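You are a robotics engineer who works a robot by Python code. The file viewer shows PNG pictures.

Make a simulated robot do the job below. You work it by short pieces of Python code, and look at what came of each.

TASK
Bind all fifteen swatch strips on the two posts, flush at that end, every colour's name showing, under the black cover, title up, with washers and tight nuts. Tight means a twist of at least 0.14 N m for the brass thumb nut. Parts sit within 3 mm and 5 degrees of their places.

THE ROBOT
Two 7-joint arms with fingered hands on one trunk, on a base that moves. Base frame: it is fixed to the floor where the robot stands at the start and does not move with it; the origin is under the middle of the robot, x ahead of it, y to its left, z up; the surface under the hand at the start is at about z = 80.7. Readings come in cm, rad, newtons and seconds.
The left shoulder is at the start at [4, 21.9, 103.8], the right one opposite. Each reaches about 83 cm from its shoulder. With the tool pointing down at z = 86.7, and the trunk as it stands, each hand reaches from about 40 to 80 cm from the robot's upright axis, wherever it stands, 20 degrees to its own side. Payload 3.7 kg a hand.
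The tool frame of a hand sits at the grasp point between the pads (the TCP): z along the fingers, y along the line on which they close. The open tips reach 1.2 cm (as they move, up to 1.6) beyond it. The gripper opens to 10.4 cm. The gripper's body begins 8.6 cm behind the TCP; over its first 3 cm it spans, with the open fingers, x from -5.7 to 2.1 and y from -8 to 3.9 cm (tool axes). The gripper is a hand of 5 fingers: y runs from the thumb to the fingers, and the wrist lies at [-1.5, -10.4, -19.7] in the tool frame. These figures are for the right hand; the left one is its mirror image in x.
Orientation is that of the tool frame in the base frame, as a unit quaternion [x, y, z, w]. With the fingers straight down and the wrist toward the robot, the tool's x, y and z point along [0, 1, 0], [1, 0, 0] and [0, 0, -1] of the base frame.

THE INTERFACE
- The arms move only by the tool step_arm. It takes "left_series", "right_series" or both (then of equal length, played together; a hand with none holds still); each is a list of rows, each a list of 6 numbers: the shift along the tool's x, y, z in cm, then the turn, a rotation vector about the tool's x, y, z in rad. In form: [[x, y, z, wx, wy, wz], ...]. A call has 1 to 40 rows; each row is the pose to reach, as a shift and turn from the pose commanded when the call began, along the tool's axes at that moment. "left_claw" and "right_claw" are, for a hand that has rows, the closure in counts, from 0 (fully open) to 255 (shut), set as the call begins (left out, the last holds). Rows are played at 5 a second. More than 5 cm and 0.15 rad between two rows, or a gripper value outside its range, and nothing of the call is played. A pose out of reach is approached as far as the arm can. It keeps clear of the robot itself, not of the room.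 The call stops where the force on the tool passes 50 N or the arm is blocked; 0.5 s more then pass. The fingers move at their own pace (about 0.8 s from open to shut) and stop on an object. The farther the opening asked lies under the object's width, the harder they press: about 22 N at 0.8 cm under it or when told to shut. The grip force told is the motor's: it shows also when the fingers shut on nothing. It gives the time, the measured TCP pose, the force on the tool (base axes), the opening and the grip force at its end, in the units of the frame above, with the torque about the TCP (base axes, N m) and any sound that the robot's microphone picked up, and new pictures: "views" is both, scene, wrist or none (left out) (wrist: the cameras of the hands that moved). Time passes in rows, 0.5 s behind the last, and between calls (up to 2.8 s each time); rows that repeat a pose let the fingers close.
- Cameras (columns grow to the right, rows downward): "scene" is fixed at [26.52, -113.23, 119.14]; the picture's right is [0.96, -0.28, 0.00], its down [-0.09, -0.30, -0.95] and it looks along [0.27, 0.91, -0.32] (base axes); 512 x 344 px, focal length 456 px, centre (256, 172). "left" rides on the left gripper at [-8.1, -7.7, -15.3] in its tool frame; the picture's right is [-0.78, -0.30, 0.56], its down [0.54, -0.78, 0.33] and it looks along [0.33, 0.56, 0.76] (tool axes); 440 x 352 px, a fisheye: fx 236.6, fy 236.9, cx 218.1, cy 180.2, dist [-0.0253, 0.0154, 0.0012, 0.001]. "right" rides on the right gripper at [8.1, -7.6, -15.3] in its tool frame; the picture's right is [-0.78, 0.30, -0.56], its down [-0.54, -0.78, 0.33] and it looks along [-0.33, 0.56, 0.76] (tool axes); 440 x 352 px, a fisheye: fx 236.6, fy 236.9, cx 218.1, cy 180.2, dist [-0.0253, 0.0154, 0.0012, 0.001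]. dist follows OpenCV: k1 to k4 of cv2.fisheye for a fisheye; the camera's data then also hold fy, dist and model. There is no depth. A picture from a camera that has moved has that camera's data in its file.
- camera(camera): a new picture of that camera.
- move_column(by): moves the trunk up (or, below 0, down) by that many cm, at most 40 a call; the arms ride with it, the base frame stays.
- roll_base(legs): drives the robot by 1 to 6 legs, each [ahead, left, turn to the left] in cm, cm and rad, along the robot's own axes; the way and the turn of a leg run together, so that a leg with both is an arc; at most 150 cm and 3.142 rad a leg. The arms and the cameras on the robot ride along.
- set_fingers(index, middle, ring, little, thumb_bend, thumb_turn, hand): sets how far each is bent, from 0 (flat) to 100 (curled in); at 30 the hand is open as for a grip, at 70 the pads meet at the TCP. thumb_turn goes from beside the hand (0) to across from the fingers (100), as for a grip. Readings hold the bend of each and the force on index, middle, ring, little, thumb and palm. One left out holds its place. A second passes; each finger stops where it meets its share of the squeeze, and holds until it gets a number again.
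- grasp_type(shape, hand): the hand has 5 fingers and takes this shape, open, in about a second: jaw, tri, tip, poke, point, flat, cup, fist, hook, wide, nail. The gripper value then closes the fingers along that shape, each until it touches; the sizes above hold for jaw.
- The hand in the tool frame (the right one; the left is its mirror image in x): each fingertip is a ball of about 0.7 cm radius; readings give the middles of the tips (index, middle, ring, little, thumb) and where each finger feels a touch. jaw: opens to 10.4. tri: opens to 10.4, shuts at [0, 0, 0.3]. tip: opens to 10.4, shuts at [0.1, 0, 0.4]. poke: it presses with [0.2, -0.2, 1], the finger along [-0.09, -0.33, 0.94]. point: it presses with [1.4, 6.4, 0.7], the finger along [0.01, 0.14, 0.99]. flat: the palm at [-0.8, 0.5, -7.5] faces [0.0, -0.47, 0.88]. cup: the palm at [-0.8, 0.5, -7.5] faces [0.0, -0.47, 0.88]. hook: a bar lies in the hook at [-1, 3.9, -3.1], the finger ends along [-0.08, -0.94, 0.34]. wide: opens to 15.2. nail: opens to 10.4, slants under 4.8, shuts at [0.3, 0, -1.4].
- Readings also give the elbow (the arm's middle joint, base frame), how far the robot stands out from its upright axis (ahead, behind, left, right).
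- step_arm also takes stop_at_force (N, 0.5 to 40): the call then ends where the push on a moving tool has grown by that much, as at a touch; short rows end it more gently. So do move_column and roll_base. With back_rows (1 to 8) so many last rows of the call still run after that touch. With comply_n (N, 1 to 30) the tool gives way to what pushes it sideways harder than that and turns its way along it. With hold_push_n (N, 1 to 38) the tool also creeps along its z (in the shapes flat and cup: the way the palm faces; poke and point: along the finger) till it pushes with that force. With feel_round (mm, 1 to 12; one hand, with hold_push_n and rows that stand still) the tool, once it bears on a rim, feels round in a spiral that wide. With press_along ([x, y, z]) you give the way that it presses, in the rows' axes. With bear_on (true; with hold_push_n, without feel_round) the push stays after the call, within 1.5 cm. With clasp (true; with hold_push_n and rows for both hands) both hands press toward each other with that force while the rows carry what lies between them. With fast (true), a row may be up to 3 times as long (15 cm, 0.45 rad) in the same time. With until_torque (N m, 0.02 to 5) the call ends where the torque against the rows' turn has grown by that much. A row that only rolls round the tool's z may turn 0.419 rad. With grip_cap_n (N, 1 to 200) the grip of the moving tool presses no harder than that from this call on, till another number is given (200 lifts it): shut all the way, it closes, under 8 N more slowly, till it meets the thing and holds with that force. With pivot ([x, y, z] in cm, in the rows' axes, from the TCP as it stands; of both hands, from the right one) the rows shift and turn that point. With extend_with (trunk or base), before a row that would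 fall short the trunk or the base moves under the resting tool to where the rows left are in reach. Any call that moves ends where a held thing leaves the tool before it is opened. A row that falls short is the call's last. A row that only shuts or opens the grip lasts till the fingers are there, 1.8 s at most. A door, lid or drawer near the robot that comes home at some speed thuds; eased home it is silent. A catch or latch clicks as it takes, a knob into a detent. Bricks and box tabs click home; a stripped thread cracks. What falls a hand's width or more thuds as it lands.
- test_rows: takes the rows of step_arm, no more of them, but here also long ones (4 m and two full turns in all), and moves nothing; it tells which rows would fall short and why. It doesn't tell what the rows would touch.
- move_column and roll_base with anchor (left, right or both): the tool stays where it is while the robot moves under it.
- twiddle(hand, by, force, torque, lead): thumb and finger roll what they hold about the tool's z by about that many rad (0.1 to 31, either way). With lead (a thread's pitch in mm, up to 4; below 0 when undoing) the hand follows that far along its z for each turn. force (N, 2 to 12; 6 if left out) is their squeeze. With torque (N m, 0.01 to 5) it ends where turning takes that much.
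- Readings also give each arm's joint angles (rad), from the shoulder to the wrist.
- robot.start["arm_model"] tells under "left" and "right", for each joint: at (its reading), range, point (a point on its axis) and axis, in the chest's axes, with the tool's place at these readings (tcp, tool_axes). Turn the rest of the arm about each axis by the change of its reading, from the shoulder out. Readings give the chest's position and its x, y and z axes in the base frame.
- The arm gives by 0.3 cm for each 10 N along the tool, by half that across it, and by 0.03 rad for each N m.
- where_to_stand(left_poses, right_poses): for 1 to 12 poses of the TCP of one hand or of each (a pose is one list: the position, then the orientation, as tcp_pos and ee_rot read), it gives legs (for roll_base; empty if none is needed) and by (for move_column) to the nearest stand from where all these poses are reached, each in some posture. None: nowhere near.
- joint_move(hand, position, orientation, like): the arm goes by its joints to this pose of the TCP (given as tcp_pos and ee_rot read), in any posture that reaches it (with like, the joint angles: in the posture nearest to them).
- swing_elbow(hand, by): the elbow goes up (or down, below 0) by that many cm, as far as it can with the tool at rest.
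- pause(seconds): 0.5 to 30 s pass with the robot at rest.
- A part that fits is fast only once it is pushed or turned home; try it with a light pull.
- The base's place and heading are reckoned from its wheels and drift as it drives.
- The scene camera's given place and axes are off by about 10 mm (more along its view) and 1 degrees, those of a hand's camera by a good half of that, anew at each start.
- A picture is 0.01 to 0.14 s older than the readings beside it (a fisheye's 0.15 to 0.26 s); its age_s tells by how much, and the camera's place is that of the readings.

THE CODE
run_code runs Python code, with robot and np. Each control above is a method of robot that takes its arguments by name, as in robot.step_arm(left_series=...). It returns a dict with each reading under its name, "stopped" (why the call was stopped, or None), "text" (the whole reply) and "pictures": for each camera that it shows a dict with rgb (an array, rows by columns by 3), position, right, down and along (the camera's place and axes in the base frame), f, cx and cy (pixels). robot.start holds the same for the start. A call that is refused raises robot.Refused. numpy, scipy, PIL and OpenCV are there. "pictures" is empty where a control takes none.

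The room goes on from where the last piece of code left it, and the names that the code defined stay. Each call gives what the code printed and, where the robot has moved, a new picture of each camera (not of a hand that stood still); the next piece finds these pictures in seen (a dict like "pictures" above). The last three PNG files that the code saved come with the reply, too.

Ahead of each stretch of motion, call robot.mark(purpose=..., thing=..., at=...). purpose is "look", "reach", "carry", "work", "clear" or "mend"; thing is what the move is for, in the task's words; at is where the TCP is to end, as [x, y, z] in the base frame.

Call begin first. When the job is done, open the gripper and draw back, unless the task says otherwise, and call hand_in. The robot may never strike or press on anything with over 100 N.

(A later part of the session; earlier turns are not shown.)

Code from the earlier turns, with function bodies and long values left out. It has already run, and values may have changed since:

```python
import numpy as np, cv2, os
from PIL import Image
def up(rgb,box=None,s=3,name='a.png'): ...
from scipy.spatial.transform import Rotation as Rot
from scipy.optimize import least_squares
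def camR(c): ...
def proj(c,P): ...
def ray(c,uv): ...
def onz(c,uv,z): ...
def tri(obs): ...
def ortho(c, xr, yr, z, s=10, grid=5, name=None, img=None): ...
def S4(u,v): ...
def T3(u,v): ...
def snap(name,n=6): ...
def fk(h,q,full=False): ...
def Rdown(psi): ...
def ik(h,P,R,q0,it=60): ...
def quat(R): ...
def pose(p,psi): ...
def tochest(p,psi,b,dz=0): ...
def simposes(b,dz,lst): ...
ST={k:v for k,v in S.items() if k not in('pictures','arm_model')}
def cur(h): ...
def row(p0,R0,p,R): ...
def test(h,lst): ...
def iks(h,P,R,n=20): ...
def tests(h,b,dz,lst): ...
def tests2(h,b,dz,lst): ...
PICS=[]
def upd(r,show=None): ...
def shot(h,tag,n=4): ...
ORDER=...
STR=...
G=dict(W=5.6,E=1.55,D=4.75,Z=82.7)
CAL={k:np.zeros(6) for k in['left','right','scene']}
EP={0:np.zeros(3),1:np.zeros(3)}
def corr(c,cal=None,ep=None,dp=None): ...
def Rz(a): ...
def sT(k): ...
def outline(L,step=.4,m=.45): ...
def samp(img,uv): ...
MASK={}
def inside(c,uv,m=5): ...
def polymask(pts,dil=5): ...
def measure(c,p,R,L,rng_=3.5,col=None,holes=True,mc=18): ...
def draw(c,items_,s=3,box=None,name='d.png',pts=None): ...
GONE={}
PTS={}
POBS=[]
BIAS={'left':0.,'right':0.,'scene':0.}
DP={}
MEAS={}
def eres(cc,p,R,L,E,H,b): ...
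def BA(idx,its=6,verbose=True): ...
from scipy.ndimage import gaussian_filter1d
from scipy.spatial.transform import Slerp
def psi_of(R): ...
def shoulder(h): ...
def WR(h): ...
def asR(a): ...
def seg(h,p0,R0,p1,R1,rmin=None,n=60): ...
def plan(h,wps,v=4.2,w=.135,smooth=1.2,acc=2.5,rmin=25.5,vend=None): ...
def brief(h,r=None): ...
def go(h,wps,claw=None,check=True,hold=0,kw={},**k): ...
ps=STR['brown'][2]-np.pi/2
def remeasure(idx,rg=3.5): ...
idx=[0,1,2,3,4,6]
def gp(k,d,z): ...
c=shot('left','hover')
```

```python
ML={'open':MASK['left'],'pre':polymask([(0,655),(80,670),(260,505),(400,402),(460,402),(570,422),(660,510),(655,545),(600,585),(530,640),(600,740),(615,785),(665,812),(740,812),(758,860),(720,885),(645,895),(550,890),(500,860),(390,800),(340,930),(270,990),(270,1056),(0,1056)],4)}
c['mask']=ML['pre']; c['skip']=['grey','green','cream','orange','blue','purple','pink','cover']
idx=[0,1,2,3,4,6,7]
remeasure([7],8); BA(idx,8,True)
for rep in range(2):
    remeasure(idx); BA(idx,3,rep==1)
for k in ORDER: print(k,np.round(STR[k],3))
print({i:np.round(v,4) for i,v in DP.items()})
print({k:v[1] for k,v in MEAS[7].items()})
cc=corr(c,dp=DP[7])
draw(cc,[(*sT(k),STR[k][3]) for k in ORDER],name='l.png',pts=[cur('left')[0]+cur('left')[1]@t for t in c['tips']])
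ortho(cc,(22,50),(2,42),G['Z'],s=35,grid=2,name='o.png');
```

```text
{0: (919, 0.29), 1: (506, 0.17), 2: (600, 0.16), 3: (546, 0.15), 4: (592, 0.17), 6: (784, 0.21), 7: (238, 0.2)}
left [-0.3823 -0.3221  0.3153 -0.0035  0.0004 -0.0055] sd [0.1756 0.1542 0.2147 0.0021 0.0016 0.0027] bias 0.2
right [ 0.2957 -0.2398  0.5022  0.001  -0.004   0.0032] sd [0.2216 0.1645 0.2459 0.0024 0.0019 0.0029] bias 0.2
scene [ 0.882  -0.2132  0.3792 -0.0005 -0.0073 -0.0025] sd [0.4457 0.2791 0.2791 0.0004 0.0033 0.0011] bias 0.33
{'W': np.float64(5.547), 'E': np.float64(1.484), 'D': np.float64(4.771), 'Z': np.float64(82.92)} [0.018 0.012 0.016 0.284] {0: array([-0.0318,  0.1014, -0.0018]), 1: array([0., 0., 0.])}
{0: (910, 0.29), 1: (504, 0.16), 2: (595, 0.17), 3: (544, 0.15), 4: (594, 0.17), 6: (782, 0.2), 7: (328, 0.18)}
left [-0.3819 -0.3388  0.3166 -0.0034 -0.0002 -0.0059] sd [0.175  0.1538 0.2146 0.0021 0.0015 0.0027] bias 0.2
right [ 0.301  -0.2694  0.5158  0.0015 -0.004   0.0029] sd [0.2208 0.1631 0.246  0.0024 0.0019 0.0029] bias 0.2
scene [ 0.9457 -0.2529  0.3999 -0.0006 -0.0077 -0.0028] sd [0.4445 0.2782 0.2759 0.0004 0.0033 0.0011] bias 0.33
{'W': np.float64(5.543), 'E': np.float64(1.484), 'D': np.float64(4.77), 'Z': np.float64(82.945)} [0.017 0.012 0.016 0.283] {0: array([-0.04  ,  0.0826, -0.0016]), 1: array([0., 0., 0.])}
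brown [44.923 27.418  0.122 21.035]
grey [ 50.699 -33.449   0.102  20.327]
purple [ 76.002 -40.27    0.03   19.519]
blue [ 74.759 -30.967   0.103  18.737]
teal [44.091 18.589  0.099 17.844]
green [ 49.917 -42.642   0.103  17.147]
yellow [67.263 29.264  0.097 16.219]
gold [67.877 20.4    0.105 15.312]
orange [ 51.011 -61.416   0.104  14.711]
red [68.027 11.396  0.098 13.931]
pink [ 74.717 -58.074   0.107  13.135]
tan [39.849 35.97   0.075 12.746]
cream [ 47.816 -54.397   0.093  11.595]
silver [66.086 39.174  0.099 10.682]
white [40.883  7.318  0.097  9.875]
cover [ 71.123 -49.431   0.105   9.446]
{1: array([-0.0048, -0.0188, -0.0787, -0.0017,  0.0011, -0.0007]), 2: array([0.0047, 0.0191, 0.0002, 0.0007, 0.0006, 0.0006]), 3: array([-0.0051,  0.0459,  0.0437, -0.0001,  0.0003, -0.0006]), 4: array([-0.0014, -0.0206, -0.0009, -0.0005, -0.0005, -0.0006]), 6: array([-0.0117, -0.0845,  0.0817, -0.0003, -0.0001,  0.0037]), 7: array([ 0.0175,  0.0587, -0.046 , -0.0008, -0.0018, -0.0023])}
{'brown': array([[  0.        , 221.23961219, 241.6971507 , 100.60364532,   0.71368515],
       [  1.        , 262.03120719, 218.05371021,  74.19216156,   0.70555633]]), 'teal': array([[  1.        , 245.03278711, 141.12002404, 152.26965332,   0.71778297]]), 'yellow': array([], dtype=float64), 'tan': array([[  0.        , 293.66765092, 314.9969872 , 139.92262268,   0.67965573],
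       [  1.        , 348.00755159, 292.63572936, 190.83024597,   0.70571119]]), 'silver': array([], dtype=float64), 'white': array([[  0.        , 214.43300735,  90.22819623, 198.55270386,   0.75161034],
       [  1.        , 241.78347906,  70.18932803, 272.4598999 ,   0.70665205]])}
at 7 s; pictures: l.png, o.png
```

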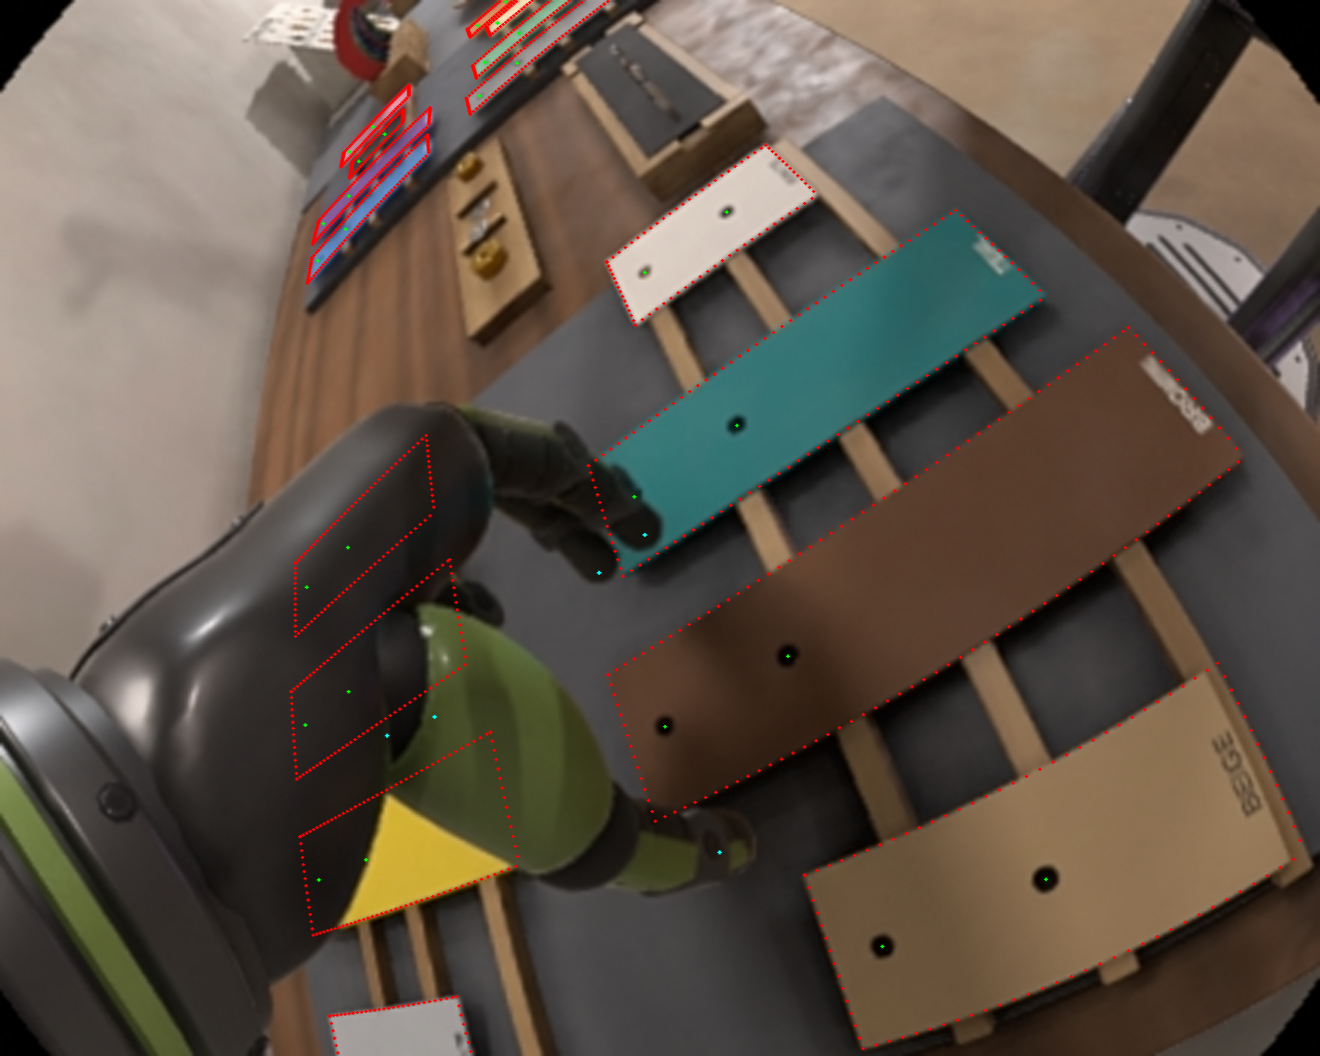

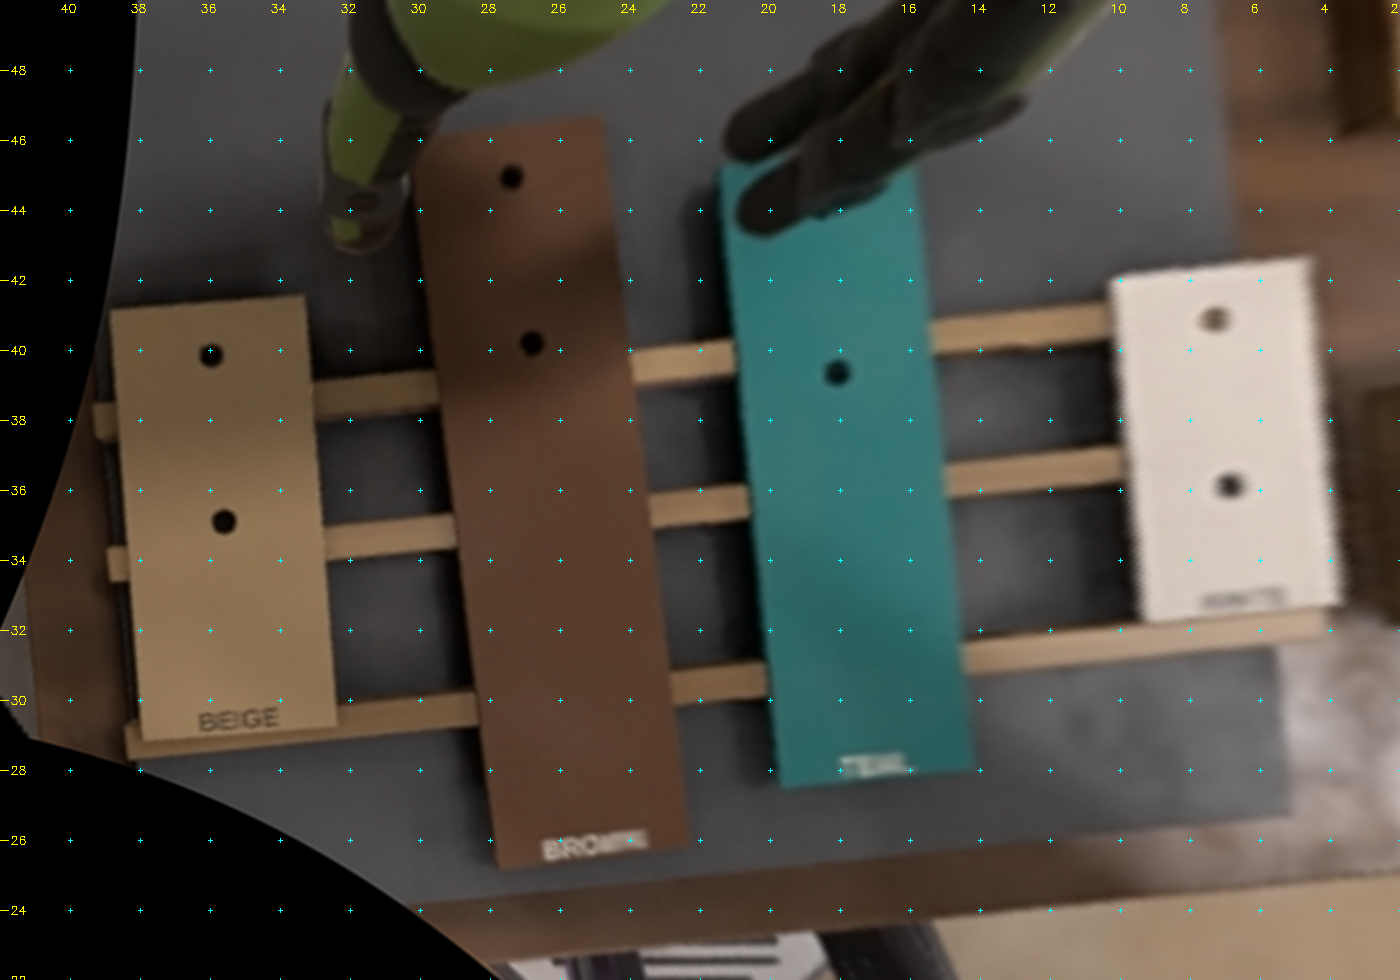

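```python
def tipview(c,name,box,s=8,cal=None):
    cc=corr(c,cal); im=cv2.resize(c['rgb'],None,fx=s,fy=s,interpolation=cv2.INTER_CUBIC); im=(255*(im/255.)**.6).astype(np.uint8)
    for t in c['tips'][[0,1,4]]:
        P=c['tcp']+c['R']@t; u=(proj(cc,P)+.5)*s-.5; rr=.7/np.linalg.norm(P-cc['position'])*236.6*s
        cv2.circle(im,tuple(np.round(u).astype(int)),int(rr),(0,255,255),1,cv2.LINE_AA); print(np.round(proj(cc,P),1))
    Image.fromarray(im[box[1]*s:box[3]*s,box[0]*s:box[2]*s]).save(name)
tipview(PICS[7],'a.png',(150,130,280,310),6)
tipview(PICS[6],'b.png',(150,130,280,320),6)
sc=corr(PICS[0])
up(PICS[0]['rgb'],(225,270,445,344),8,'s.png')
```

```text
[214.8 178.5]
[199.5 191.1]
[239.6 284.5]
[209. 168.]
[195.8 176.8]
[246.3 299.1]
at 7 s; pictures: a.png, b.png, s.png
```

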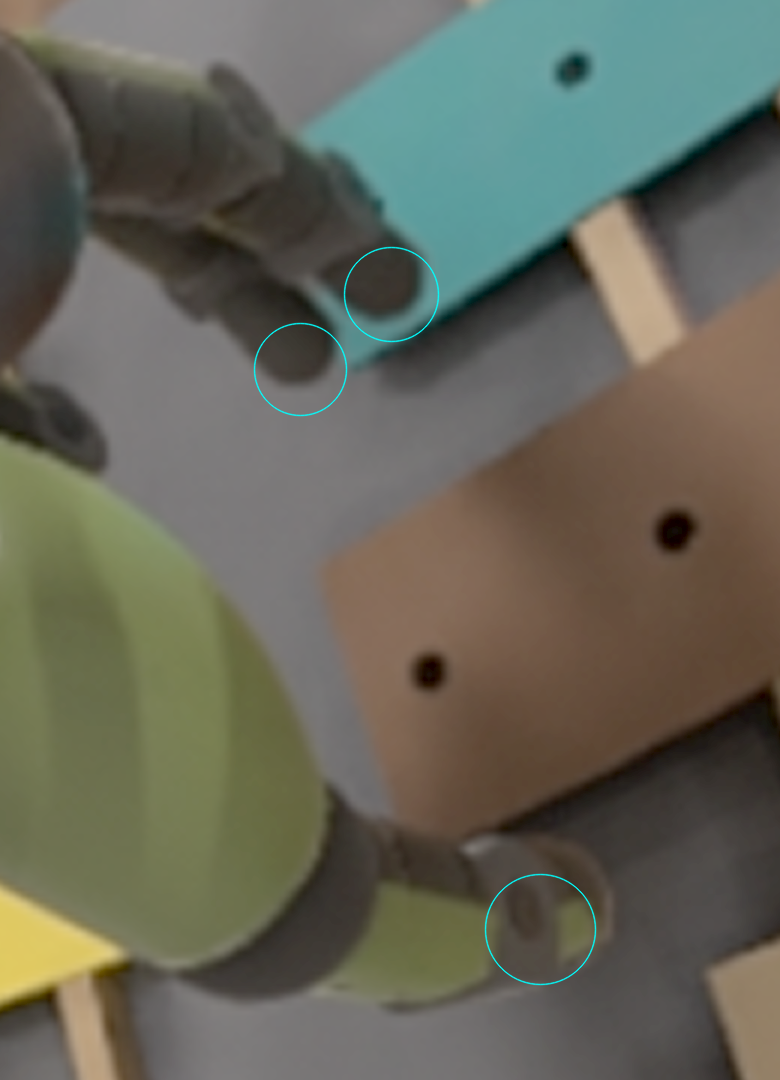

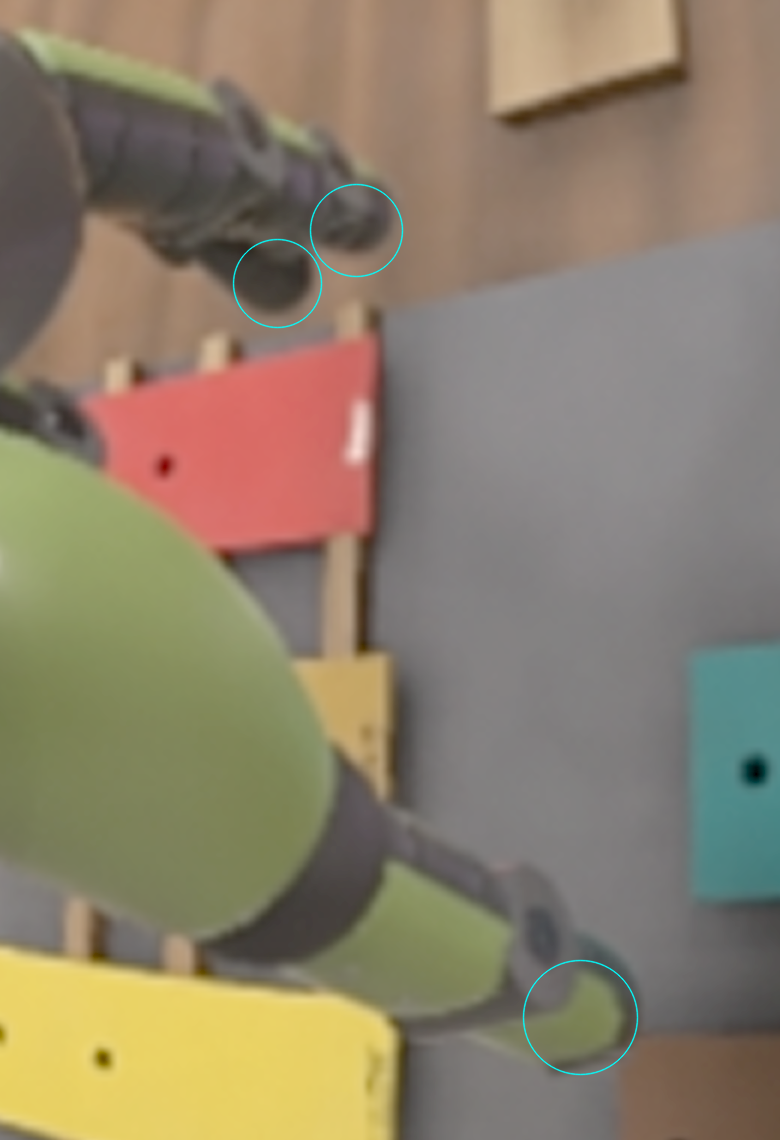

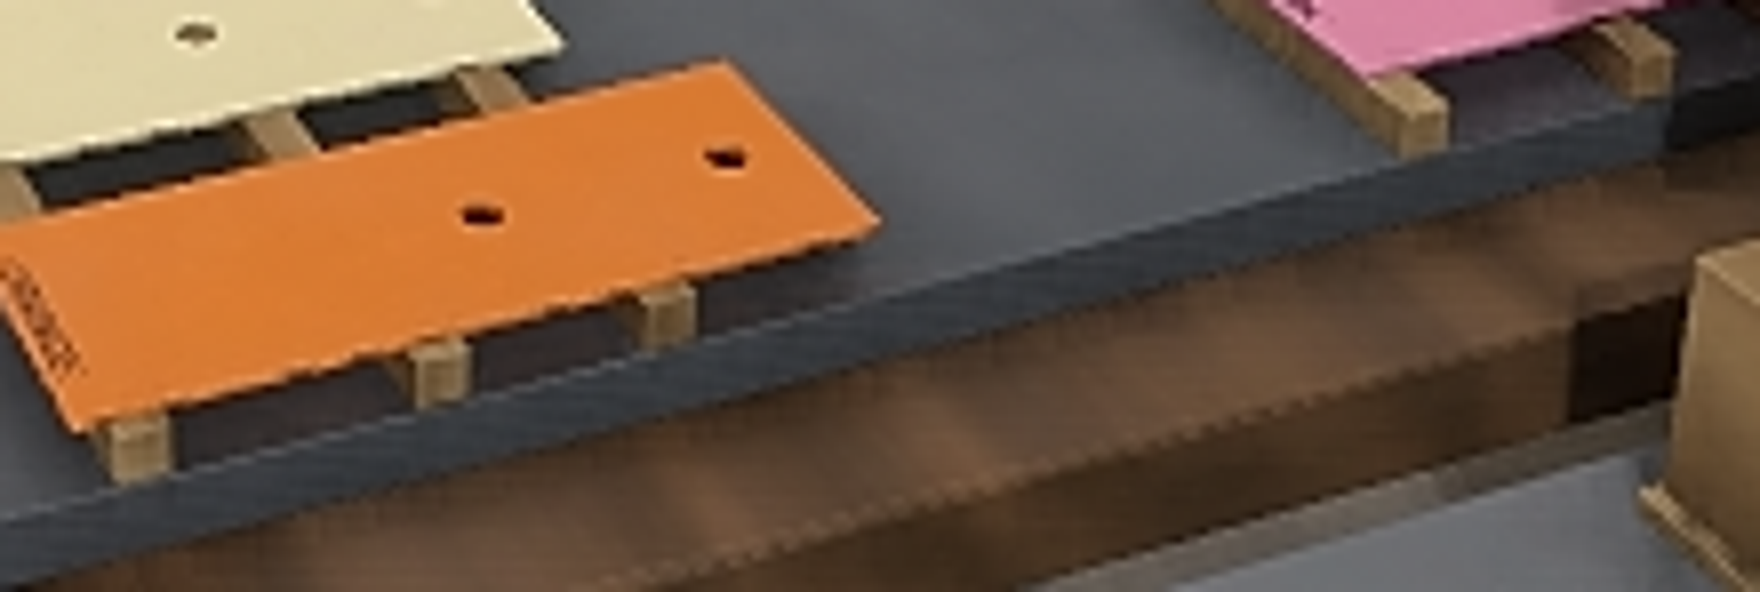

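```python
r=go('left',[gp('brown',-2.2,83.15)],v=1.2,acc=1.5,kw=dict(stop_at_force=3))
print(r['text'])
c=shot('left','down'); c['mask']=ML['pre']; c['skip']=['grey','green','cream','orange','blue','purple','pink','cover']
draw(corr(c),[(*sT(k),STR[k][3]) for k in ['brown','teal','tan','white']],name='l.png',pts=[cur('left')[0]+cur('left')[1]@t for t in c['tips']])
```

```text
left t 9.4 p [42.53 27.19 83.19] psi -1.4467 tilt [0.004 0.002] F [0.7, 0.1, -0.7] gap 7.59 grip 0.1 q [ 1.16  1.46 -1.15  1.77  2.13 -1.34 -1.22] chest z 103.75
t: 9.4
left_tcp_pos: [42.53, 27.19, 83.19]
left_ee_rot: [0.998, 0.062, -0.001, -0.002]
left_force: [0.7, 0.1, -0.7]
left_torque: [-0.02, -0.01, -0.05]
left_finger_gap: 7.59
left_grasp_force: 0.1
left_shape: tri
left_bend: [40.0, 41.0, 95.0, 96.0, 41.0, 99.0]
left_finger forces: [0.0, 0.0, 0.1, 0.0, 0.0, 0.0]
left_fingertips: [[-1.0, 4.65, 0.38], [0.88, 4.48, 0.41], [2.55, -0.66, -5.57], [3.59, -0.79, -6.17], [0.04, -4.65, 0.3]]
left_joint angles: [1.162, 1.463, -1.152, 1.768, 2.129, -1.34, -1.215]
left_elbow: [14.0, 44.0, 102.38]
right_tcp_pos: [38.51, -44.78, 108.58]
right_ee_rot: [0.707, 0.707, 0.0, 0.001]
right_force: [0.2, -0.1, -0.4]
right_torque: [0.02, -0.02, 0.01]
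right_finger_gap: 10.36
right_grasp_force: 0.0
right_shape: jaw
right_bend: [30.0, 30.0, 30.0, 30.0, 30.0, 97.0]
right_finger forces: [0.0, 0.0, 0.0, 0.0, 0.0, 0.1]
right_fingertips: [[0.66, 5.67, 0.25], [-1.08, 5.92, 0.37], [-2.78, 5.9, -0.02], [-4.3, 5.67, -1.95], [-0.05, -5.86, 0.15]]
right_joint angles: [0.421, 1.916, 0.302, 2.068, -1.244, 1.464, -2.569]
right_elbow: [6.24, -60.59, 114.85]
left joints allow a turn about the tool's z of: [2.269, -3.491]
trunk travel left (down, up): [-27.5, 19.6]
robot x, y, heading: [4.84, -9.15, -0.001]
stands out: [43.9, 41.0, 59.3, 59.1]
chest position: [5.07, -8.92, 103.75]
chest axes: [[1.0, -0.0005, 0.0002], [0.0005, 1.0, -0.0002], [-0.0002, 0.0002, 1.0]]
at 9 s; pictures: scene, left, l.png
```

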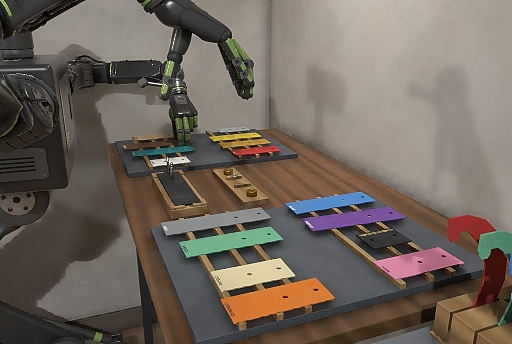

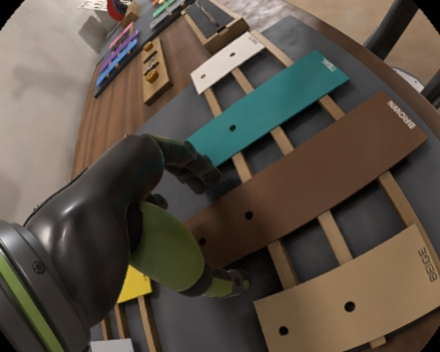

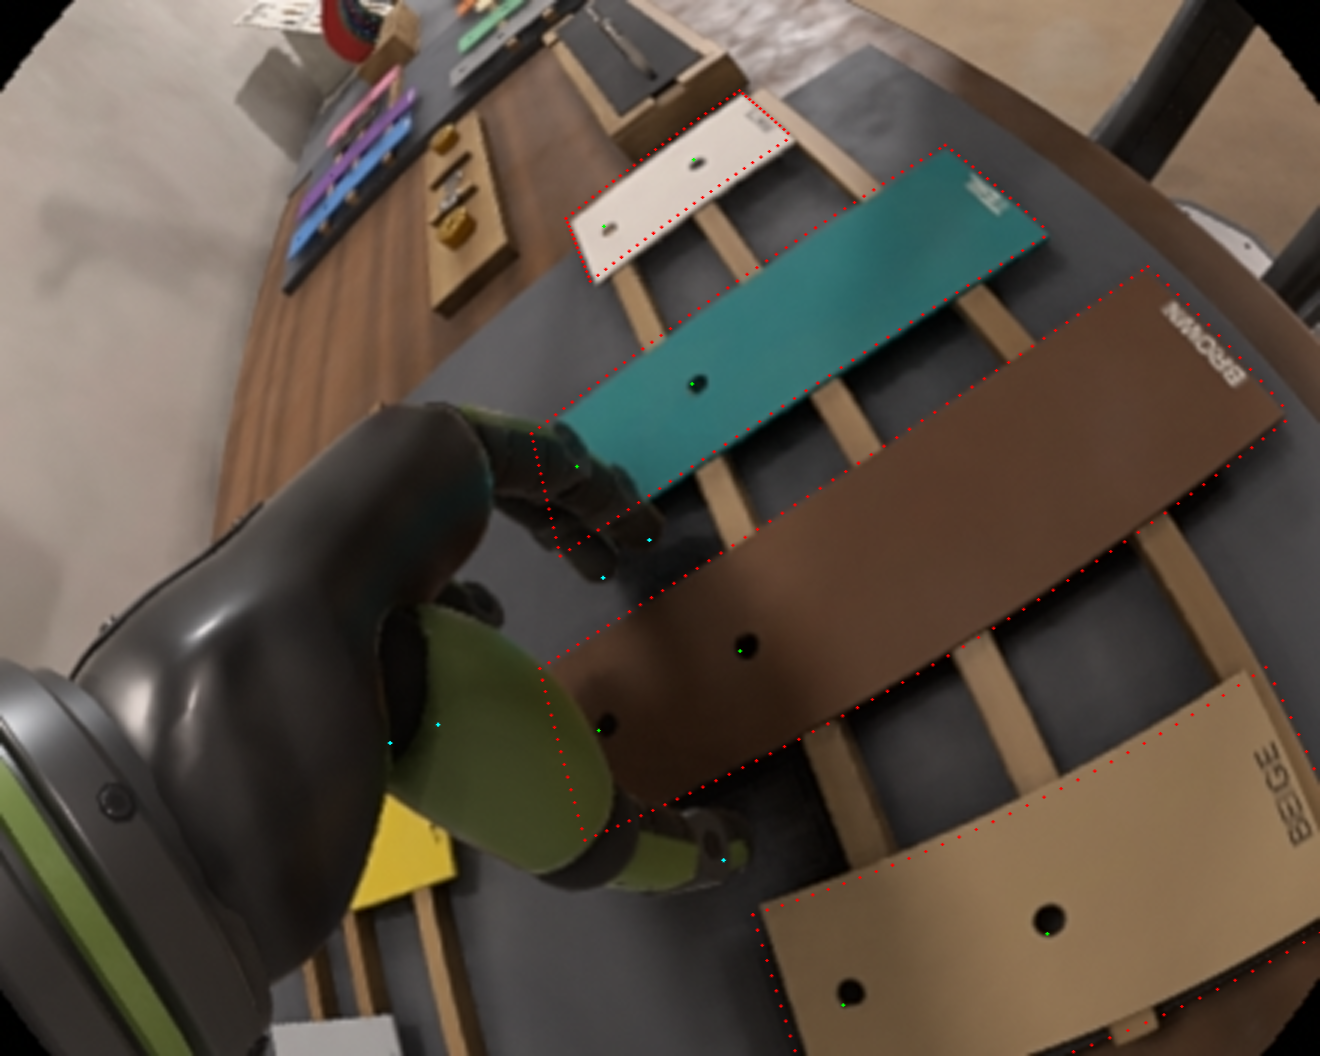

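```python
for c_ in PICS:
    if c_['h']!='scene':
        R=c_['R']; print(c_['h'],c_['tag'],np.round(R.T@(c_['position']-c_['tcp']),3),np.round(Rot.from_matrix(R.T@camR(c_).T).as_rotvec(),4),c_['age_s'])
for j in range(3):
    x=robot.camera(camera='left')['pictures']['left']; print(x['position'],x['along'],x['age_s'])
print(r['pictures'].keys(), seen['left']['position'],seen['left']['along'])
import inspect
SIGP=[.08]*3+[.003]*3
```

```text
left start [ -8.12   -7.691 -15.309] [-0.6763 -0.6682 -2.504 ] 0.215
right start [  8.08  -7.81 -15.3 ] [-0.6721  0.6712  2.5059] 0.223
left stand [ -8.23  -7.71 -15.18] [-0.6767 -0.6708 -2.5057] 0.219
right stand [  8.11  -7.78 -15.39] [-0.6701  0.669   2.5065] 0.227
left way [ -8.205  -7.749 -15.201] [-0.67   -0.6705 -2.5085] 0.236
left hover [ -8.355  -7.71  -15.276] [-0.6713 -0.674  -2.5052] 0.227
left down [ -8.313  -7.556 -15.235] [-0.6738 -0.6762 -2.507 ] 0.217
[33.38 33.6  98.47] [ 0.3983 -0.5095 -0.7628] 0.217
[33.38 33.6  98.47] [ 0.3983 -0.5095 -0.7628] 0.217
[33.38 33.6  98.47] [ 0.3983 -0.5095 -0.7628] 0.217
dict_keys([]) [33.38 33.6  98.47] [ 0.3983 -0.5095 -0.7628]
at 9 s; pictures: none, as the robot has not moved
```

```python
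print(c['position'],c['along'])
c2=snap('left',4)
print(np.abs(c2['rgb'].astype(int)-c['rgb']).mean())
g=lambda a:cv2.cvtColor(a['rgb'],cv2.COLOR_RGB2GRAY).astype(np.float32)[60:340,250:430]
print(cv2.phaseCorrelate(g(c),g(c2)))
r=upd(robot.pause(seconds=.5)); brief('left'); print(ST['left_ee_rot'],ST['chest position'])
c3=snap('left',2); print(c3['position'],c3['along'],cv2.phaseCorrelate(g(c2),g(c3)))
p,R=cur('left'); print(np.round(R.T@(c3['position']-p),3),np.round(Rot.from_matrix(R.T@camR(c3).T).as_rotvec(),4))
```

```text
[33.38 33.6  98.47] [ 0.3983 -0.5095 -0.7628]
2.1023910984848486
((0.0014805799636263828, 0.002288860142471094), 0.9999395647166688)
left t 9.9 p [42.53 27.18 83.21] psi -1.4467 tilt [0.004 0.002] F [0.0, -0.5, -0.1] gap 7.59 grip 0.0 q [ 1.16  1.46 -1.15  1.77  2.13 -1.34 -1.22] chest z 103.75
[0.998, 0.062, -0.001, -0.002] [5.07, -8.92, 103.75]
[33.36 33.6  98.49] [ 0.3986 -0.5098 -0.7625] ((0.3740734050870316, -0.2574785045091801), 0.843319907600497)
[ -8.332  -7.568 -15.234] [-0.6745 -0.6761 -2.5059]
at 10 s; pictures: scene
```

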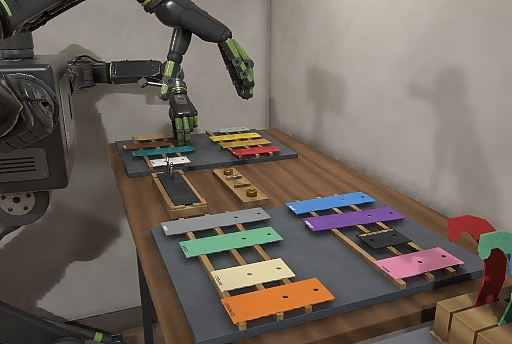

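```python
src=None
PICS[8].update({k:c3[k] for k in ['rgb','position','right','down','along']}); PICS[8]['tcp'],PICS[8]['R']=cur('left')
def BA(idx,its=6,verbose=True):
    cams=['left','right','scene']; eps=[e for e in EP if e!=1]; pn=list(PTS); hp=[i for i in idx if PICS[i]['h']!='scene']
    x0=np.concatenate([*[CAL[k] for k in cams],[BIAS[k] for k in cams],[G[k] for k in 'WEDZ'],*[EP[e] for e in eps],*[STR[k] for k in ORDER],*[PTS[k] for k in pn],*[DP.get(i,np.zeros(6)) for i in hp]])
    nG=len(x0)-6*len(hp)
    def setx(x):
        o=0
        for k in cams: CAL[k]=x[o:o+6].copy();o+=6
        for k in cams: BIAS[k]=x[o];o+=1
        for k in 'WEDZ': G[k]=x[o];o+=1
        for e in eps: EP[e]=x[o:o+3].copy();o+=3
        for k in ORDER: STR[k]=list(x[o:o+4]);o+=4
        for k in pn: PTS[k]=x[o:o+3].copy();o+=3
        for i in hp: DP[i]=x[o:o+6].copy();o+=6
    sig=np.concatenate([[.35]*3+[.007]*3,[.35]*3+[.007]*3,[.8]*3+[.012]*3,[.3]*3,SIGG,*[[.5,.5,.01] for e in eps],[9]*64,[30]*(3*len(pn)),*[SIGP for i in hp]])
    mu=x0.copy(); mu[:21]=0; mu[21:25]=MUG; mu[25:25+3*len(eps)]=0; mu[nG:]=0
    oS=25+3*len(eps); oP=oS+64
    def rb(i,k,cc):
        if k[0]=='@':
            return np.concatenate([(proj(cc,PTS[k[1:]])-[u,v])/s for n,j,u,v,s in POBS if j==i and n==k[1:]])
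        return eres(cc,*sT(k),STR[k][3],*MEAS[i][k],BIAS[cc['h']])
    x=x0.copy()
    for it in range(its):
        Hs=np.diag(1/sig**2); g=(x-mu)/sig**2; stats={}
        for i in idx:
            setx(x); c=PICS[i]; cc=corr(c,dp=DP.get(i)); ks=list(MEAS.get(i,{}))+sorted({'@'+n for n,j,*_ in POBS if j==i})
            if not ks: continue
            r0=[rb(i,k,cc) for k in ks]; off=np.cumsum([0]+[len(r) for r in r0]); r=np.concatenate(r0)
            ci=cams.index(c['h']); cols=list(range(6*ci,6*ci+6))+[18+ci,21,22,23,24]
            if c['h']!='scene':
                cols+=list(range(nG+6*hp.index(i),nG+6*hp.index(i)+6))
                if c['ep']!=1: cols+=list(range(25+3*eps.index(c['ep']),28+3*eps.index(c['ep'])))
            J=np.zeros((len(r),len(x)))
            for j in cols:
                y=x.copy();y[j]+=1e-5;setx(y); c2=corr(c,dp=DP.get(i)); J[:,j]=(np.concatenate([rb(i,k,c2) for k in ks])-r)/1e-5
            for a,k in enumerate(ks):
                cs=range(oP+3*pn.index(k[1:]),oP+3*pn.index(k[1:])+3) if k[0]=='@' else range(oS+4*ORDER.index(k),oS+4*ORDER.index(k)+4)
                for j in cs:
                    y=x.copy();y[j]+=1e-5;setx(y); J[off[a]:off[a+1],j]=(rb(i,k,cc)-r0[a])/1e-5
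            w=1/(1+(r/1.2)**2); Hs+=(J*w[:,None]).T@J; g+=J.T@(w*r); stats[i]=(len(r),round(float(np.median(np.abs(r))),2))
        x=x-np.linalg.solve(Hs,g)
    setx(x); sd=np.sqrt(np.diag(np.linalg.inv(Hs)))
    if verbose:
        print(stats)
        for a,k in enumerate(cams): print(k,np.round(CAL[k],4),'sd',np.round(sd[6*a:6*a+6],4),'bias',round(BIAS[k],2))
        print({k:round(float(v),3) for k,v in G.items()},np.round(sd[21:25],3),{e:np.round(v,4) for e,v in EP.items()})
        for a,k in enumerate(pn): print(k,np.round(PTS[k],2),np.round(sd[oP+3*a:oP+3*a+3],2))
        for i in hp: print(i,PICS[i]['h'],PICS[i]['tag'],np.round(DP[i],4))
SIGG=[.3,.3,.3,.2]; MUG=[5.6,1.5,4.8,82.98]
idx=[0,1,2,3,4,6,7,8]
remeasure([8],7); BA(idx,5,False); remeasure(idx); BA(idx,4,True)
# alternative: camera pose from the TCP reading
MT={'left':(np.array([-8.15,-7.65,-15.3]),Rot.from_rotvec([-.673,-.672,-2.506]).as_matrix()),'right':(np.array([8.15,-7.65,-15.3]),Rot.from_rotvec([-.673,.672,2.506]).as_matrix())}
def usepose(mode):
    for c_ in PICS:
        if c_['h']=='scene': continue
        if 'rep' not in c_: c_['rep']={k:c_[k] for k in ['position','right','down','along']}
        if mode=='cam': c_.update(c_['rep'])
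        else:
            t,Rm=MT[c_['h']]; c_['position']=c_['tcp']+c_['R']@t; c_['right'],c_['down'],c_['along']=(c_['R']@Rm).T
usepose('tcp'); BA(idx,4,True)
```

```text
{0: (908, 0.29), 1: (501, 0.16), 2: (593, 0.17), 3: (542, 0.16), 4: (595, 0.17), 6: (778, 0.19), 7: (327, 0.17), 8: (252, 0.17)}
left [-0.3502 -0.1248  0.1143 -0.      0.0008 -0.0014] sd [0.1239 0.1303 0.156  0.0021 0.0018 0.0026] bias 0.19
right [ 0.2075 -0.0285  0.1992 -0.0017 -0.0025  0.0064] sd [0.1975 0.1639 0.1825 0.0028 0.0025 0.003 ] bias 0.19
scene [ 0.219  -0.2114  0.0744 -0.0005 -0.003  -0.0012] sd [0.3933 0.165  0.3608 0.0005 0.0029 0.001 ] bias 0.31
{'W': 5.565, 'E': 1.492, 'D': 4.781, 'Z': 82.929} [0.019 0.012 0.017 0.158] {0: array([-0.0073,  0.138 , -0.0013]), 1: array([0., 0., 0.])}
1 left start [-0.0112 -0.0211 -0.0835 -0.0021  0.0013 -0.0004]
2 right start [ 0.0111  0.0247  0.0106  0.0006  0.001  -0.0002]
3 left stand [-0.0048  0.0904  0.05   -0.0011  0.001  -0.0001]
4 right stand [-0.0009 -0.0358 -0.012   0.0005 -0.0007 -0.0007]
6 left way [-0.0334 -0.162   0.1141  0.0008  0.0007  0.0045]
7 left hover [-0.0196  0.0295 -0.0804 -0.0012 -0.0016 -0.0016]
8 left down [ 0.0564  0.0736  0.0077 -0.0014 -0.0015 -0.0022]
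{0: (908, 0.28), 1: (501, 0.16), 2: (593, 0.17), 3: (542, 0.16), 4: (595, 0.17), 6: (778, 0.19), 7: (327, 0.17), 8: (252, 0.17)}
left [-0.3304 -0.1321  0.1756  0.0006  0.0005 -0.0001] sd [0.1238 0.1303 0.1561 0.0021 0.0018 0.0026] bias 0.19
right [ 0.2573  0.0298  0.1355 -0.0033 -0.0033  0.007 ] sd [0.1975 0.1638 0.1825 0.0028 0.0025 0.003 ] bias 0.19
scene [ 0.1723 -0.229   0.0025 -0.0007 -0.0012 -0.0007] sd [0.3934 0.165  0.361  0.0005 0.0029 0.001 ] bias 0.31
{'W': 5.568, 'E': 1.493, 'D': 4.785, 'Z': 82.926} [0.019 0.012 0.017 0.158] {0: array([ 0.0234,  0.1813, -0.0017]), 1: array([0., 0., 0.])}
1 left start [-0.014   0.0083 -0.0139  0.0008  0.0029 -0.001 ]
2 right start [ 0.0146 -0.0037 -0.0126  0.0002  0.0005 -0.0002]
3 left stand [0.0125 0.0369 0.0053 0.0005 0.0008 0.0005]
4 right stand [-0.0079 -0.0099  0.0142  0.0011  0.0001 -0.0008]
6 left way [-0.0202 -0.0662  0.0387  0.0013  0.0039  0.0052]
7 left hover [-0.0691  0.0714 -0.0496 -0.002  -0.0003 -0.003 ]
8 left down [ 0.082  -0.0371  0.0244 -0.0041 -0.0015 -0.0018]
at 10 s; pictures: none, as the robot has not moved
```

```python
usepose('cam'); BA(idx,3,False)
robot.mark(purpose='reach',thing='brown swatch strip',at=[42.5,27.2,83.2])
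r=upd(robot.step_arm(left_series=[[0]*6]*2,left_claw=255,grip_cap_n=10)); 
print({k:v for k,v in r.items() if k.startswith('left') or k=='t'})
GONE['brown']=len(PICS)
c=shot('left','grip brown')
draw(corr(c,dp=DP[8]),[(*sT(k),STR[k][3]) for k in ['brown','teal','tan','white']],name='l.png',pts=[cur('left')[0]+cur('left')[1]@t for t in c['tips']])
```

```text
{'t': 11.6, 'left_tcp_pos': [42.65, 27.02, 83.26], 'left_ee_rot': [0.998, 0.062, 0.0, -0.002], 'left_force': [-0.4, 0.7, 1.7], 'left_mean force': [-0.03, 0.08, 0.5], 'left_torque': [-0.03, -0.02, -0.01], 'left_finger_gap': 4.16, 'left_grasp_force': 5.2, 'left_shape': 'tri', 'left_bend': [55.0, 57.0, 97.0, 98.0, 53.0, 100.0], 'left_finger forces': [2.2, 0.0, 0.0, 0.0, 1.6, 0.0], 'left_fingertips': [[-0.95, 2.62, 0.4], [0.92, 2.46, 0.25], [2.52, -0.69, -5.92], [3.6, -0.78, -6.48], [0.04, -2.78, 0.21]], 'left_touch': [[-0.99, 2.62, 1.03], None, None, None, [0.01, -3.02, 1.09]], 'left_joint angles': [1.164, 1.464, -1.152, 1.768, 2.131, -1.342, -1.213], 'left_elbow': [14.0, 44.0, 102.38], "left joints allow a turn about the tool's z of": [2.269, -3.491]}
at 12 s; pictures: scene, left, l.png
```

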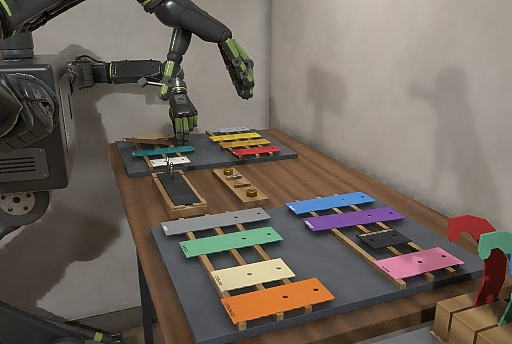

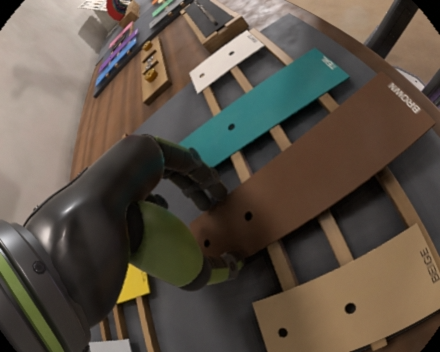

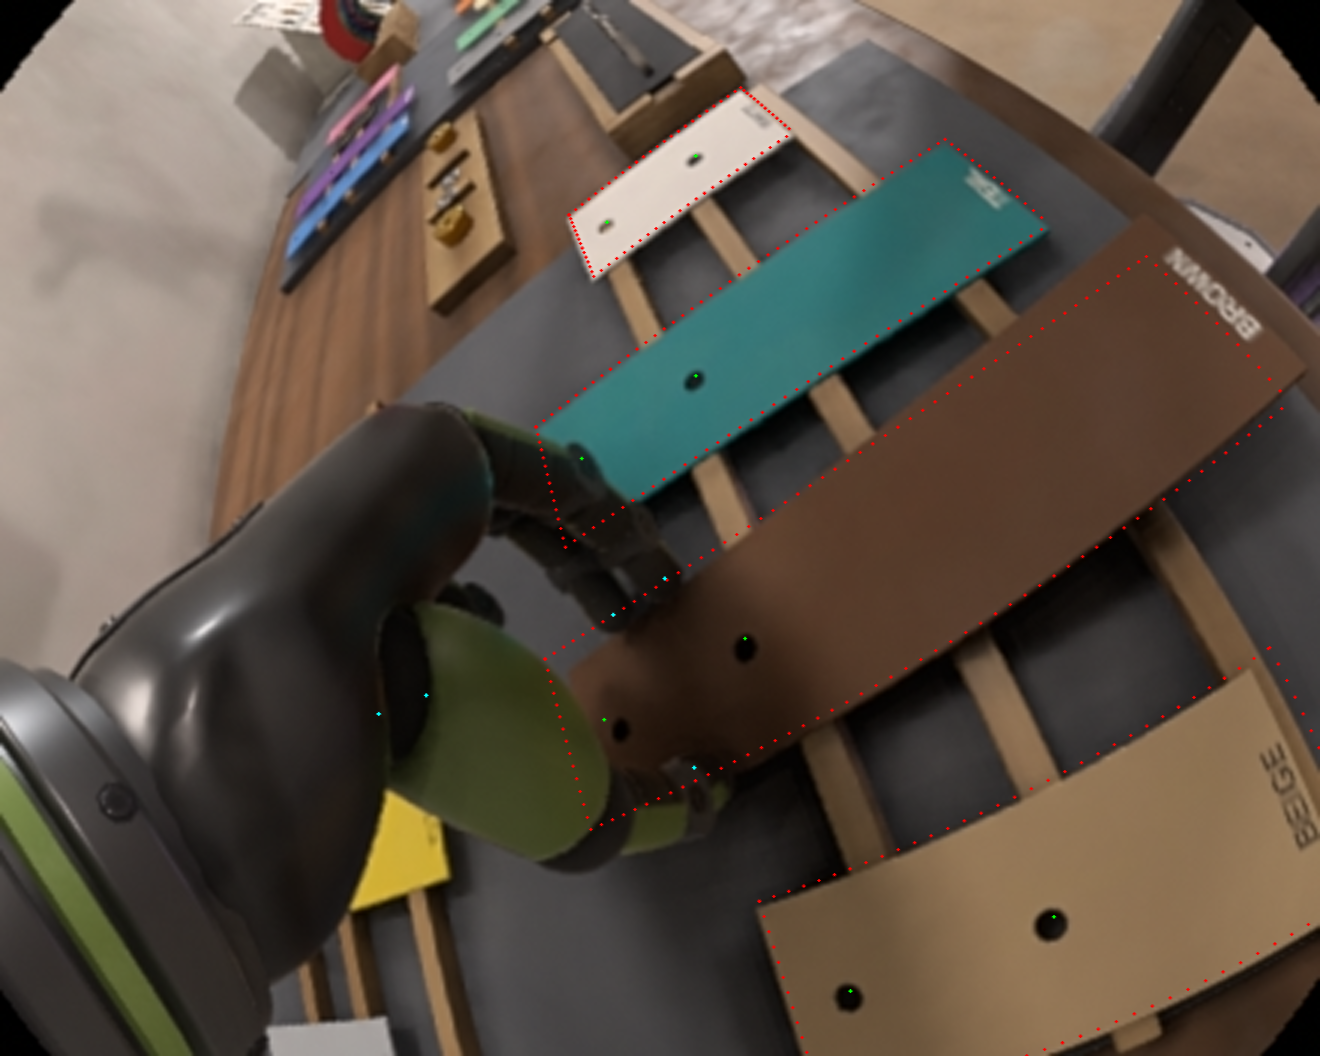

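```python
def fit6(cc,p,R,L,rgs=(8,5,3.5,3.5),prior=None,col=None,ret=False,mc=14):
    # 6-dof strip pose in the frame of cc
    p=np.array(p,float); pr=(p.copy(),R.copy())
    for rg in rgs:
        E,H=measure(cc,p,R,L,rg,col=col,mc=mc)
        def f(x):
            p2=p+x[:3];R2=R@Rot.from_rotvec(x[3:]).as_matrix()
            r=eres(cc,p2,R2,L,E,H,BIAS[cc['h']]*1.0)
            s=np.array([3,3,3,.3,.3,.3]) if prior is None else np.array(prior)
            return np.r_[r,np.r_[p2-pr[0],Rot.from_matrix(pr[1].T@R2).as_rotvec()]/s]
        o=least_squares(f,np.zeros(6),loss='cauchy',f_scale=1.2 if rg<4 else 4,x_scale=[1,1,1,.05,.05,.05])
        p=p+o.x[:3];R=R@Rot.from_rotvec(o.x[3:]).as_matrix()
    sd=np.sqrt(np.diag(np.linalg.inv(o.jac.T@o.jac)))
    info=dict(n=[int((E[:,0]==j).sum()) for j in range(4)],holes=len(H),med=round(float(np.median(np.abs(o.fun))),2),sd=np.round(sd,3))
    return p,R,info
r=upd(robot.pause(seconds=.5)); print({k:v for k,v in r.items() if k.startswith('left')})
c=shot('left','grip brown')
ML['grip']=polymask([(0,655),(80,670),(260,505),(400,402),(460,402),(585,445),(650,510),(685,580),(640,630),(600,635),(530,640),(600,740),(615,770),(680,755),(730,770),(730,810),(700,840),(560,872),(500,860),(390,800),(340,930),(270,990),(270,1056),(0,1056)],4)
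c['mask']=ML['grip']; c['skip']=['grey','green','cream','orange','blue','purple','pink','cover']
idx=[0,1,2,3,4,6,7,8,c['i']]; remeasure([c['i']],6); BA(idx,3,False); remeasure([c['i']]); BA(idx,3,True)
cc=corr(c,dp=DP[c['i']])
p,R=sT('brown'); R1=R@Rot.from_rotvec([0,.1,0]).as_matrix(); p1=p+[0,0,-.6]
p1,R1,info=fit6(cc,p1,R1,STR['brown'][3],rgs=(10,8,5,3.5,3.5)); print(p,p1,Rot.from_matrix(R.T@R1).as_rotvec(),info)
d=DP[c['i']]; Q=Rot.from_rotvec(d[3:]).as_matrix()
for t in ST['left_touch']:
    if t: print('touch in strip frame',R1.T@(c['tcp']+d[:3]+Q@c['R']@t-p1))
draw(cc,[(p1,R1,STR['brown'][3])],name='l.png')
up(snap('scene')['rgb'],(110,100,230,180),10,'s.png')
```

```text
{'left_tcp_pos': [42.65, 27.04, 83.29], 'left_ee_rot': [0.998, 0.063, 0.0, 0.0], 'left_force': [1.0, 0.7, 3.3], 'left_mean force': [0.27, 0.15, 2.16], 'left_torque': [-0.02, 0.0, 0.02], 'left_finger_gap': 3.7, 'left_grasp_force': 8.4, 'left_shape': 'tri', 'left_bend': [56.0, 59.0, 99.0, 100.0, 55.0, 100.0], 'left_finger forces': [3.5, 0.0, 0.0, 0.0, 3.0, 0.1], 'left_fingertips': [[-0.95, 2.62, 0.4], [0.97, 2.34, 0.31], [2.49, -0.6, -6.11], [3.56, -0.66, -6.68], [-0.02, -2.75, 0.36]], 'left_touch': [[-1.04, 2.64, 1.09], None, None, None, [-0.14, -2.95, 1.06]], 'left_joint angles': [1.164, 1.464, -1.15, 1.768, 2.131, -1.344, -1.213], 'left_elbow': [14.1, 44.3, 102.71]}
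{0: (908, 0.28), 1: (501, 0.16), 2: (593, 0.17), 3: (542, 0.16), 4: (595, 0.16), 6: (778, 0.19), 7: (327, 0.17), 8: (252, 0.17), 10: (185, 0.17)}
left [-0.3459 -0.1286  0.0917  0.0005  0.0005 -0.0009] sd [0.1222 0.1293 0.1512 0.002  0.0017 0.0026] bias 0.19
right [ 0.2321 -0.0155  0.1871 -0.0018 -0.0024  0.0065] sd [0.1946 0.1598 0.1814 0.0028 0.0025 0.003 ] bias 0.18
scene [ 0.2249 -0.1995 -0.0198 -0.0005 -0.0028 -0.0012] sd [0.3928 0.1636 0.3428 0.0005 0.0029 0.001 ] bias 0.31
{'W': 5.571, 'E': 1.495, 'D': 4.782, 'Z': 82.917} [0.018 0.011 0.016 0.157] {0: array([-0.0129,  0.1318, -0.0011]), 1: array([0., 0., 0.])}
1 left start [-0.0091 -0.023  -0.0871 -0.0022  0.0016 -0.0001]
2 right start [ 0.0087  0.0264  0.011   0.0007  0.001  -0.0003]
3 left stand [-0.0051  0.0866  0.0459 -0.0013  0.0012  0.0004]
4 right stand [ 0.0009 -0.0386 -0.0115  0.0005 -0.0007 -0.0006]
6 left way [-0.0234 -0.143   0.1065  0.0011  0.0011  0.005 ]
7 left hover [-0.0064  0.0592 -0.0943 -0.0008 -0.0014 -0.0011]
8 left down [ 0.0705  0.103  -0.0098 -0.001  -0.0012 -0.0017]
10 left grip brown [-0.0385 -0.0703  0.0475 -0.0018 -0.0013 -0.0024]
[44.89988971 27.60073387 82.91659793] [44.78549547 27.63507836 82.39893   ] [ 0.02278572  0.13964507 -0.0224168 ] {'n': [32, 36, 0, 0], 'holes': 1, 'med': 0.18, 'sd': array([0.144, 0.136, 0.365, 0.047, 0.009, 0.004])}
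touch in strip frame [-3.14180034 -3.13525355 -0.52430979]
touch in strip frame [-2.40613969  2.47881704 -0.52046792]
at 12 s; pictures: scene, left, l.png, s.png
```

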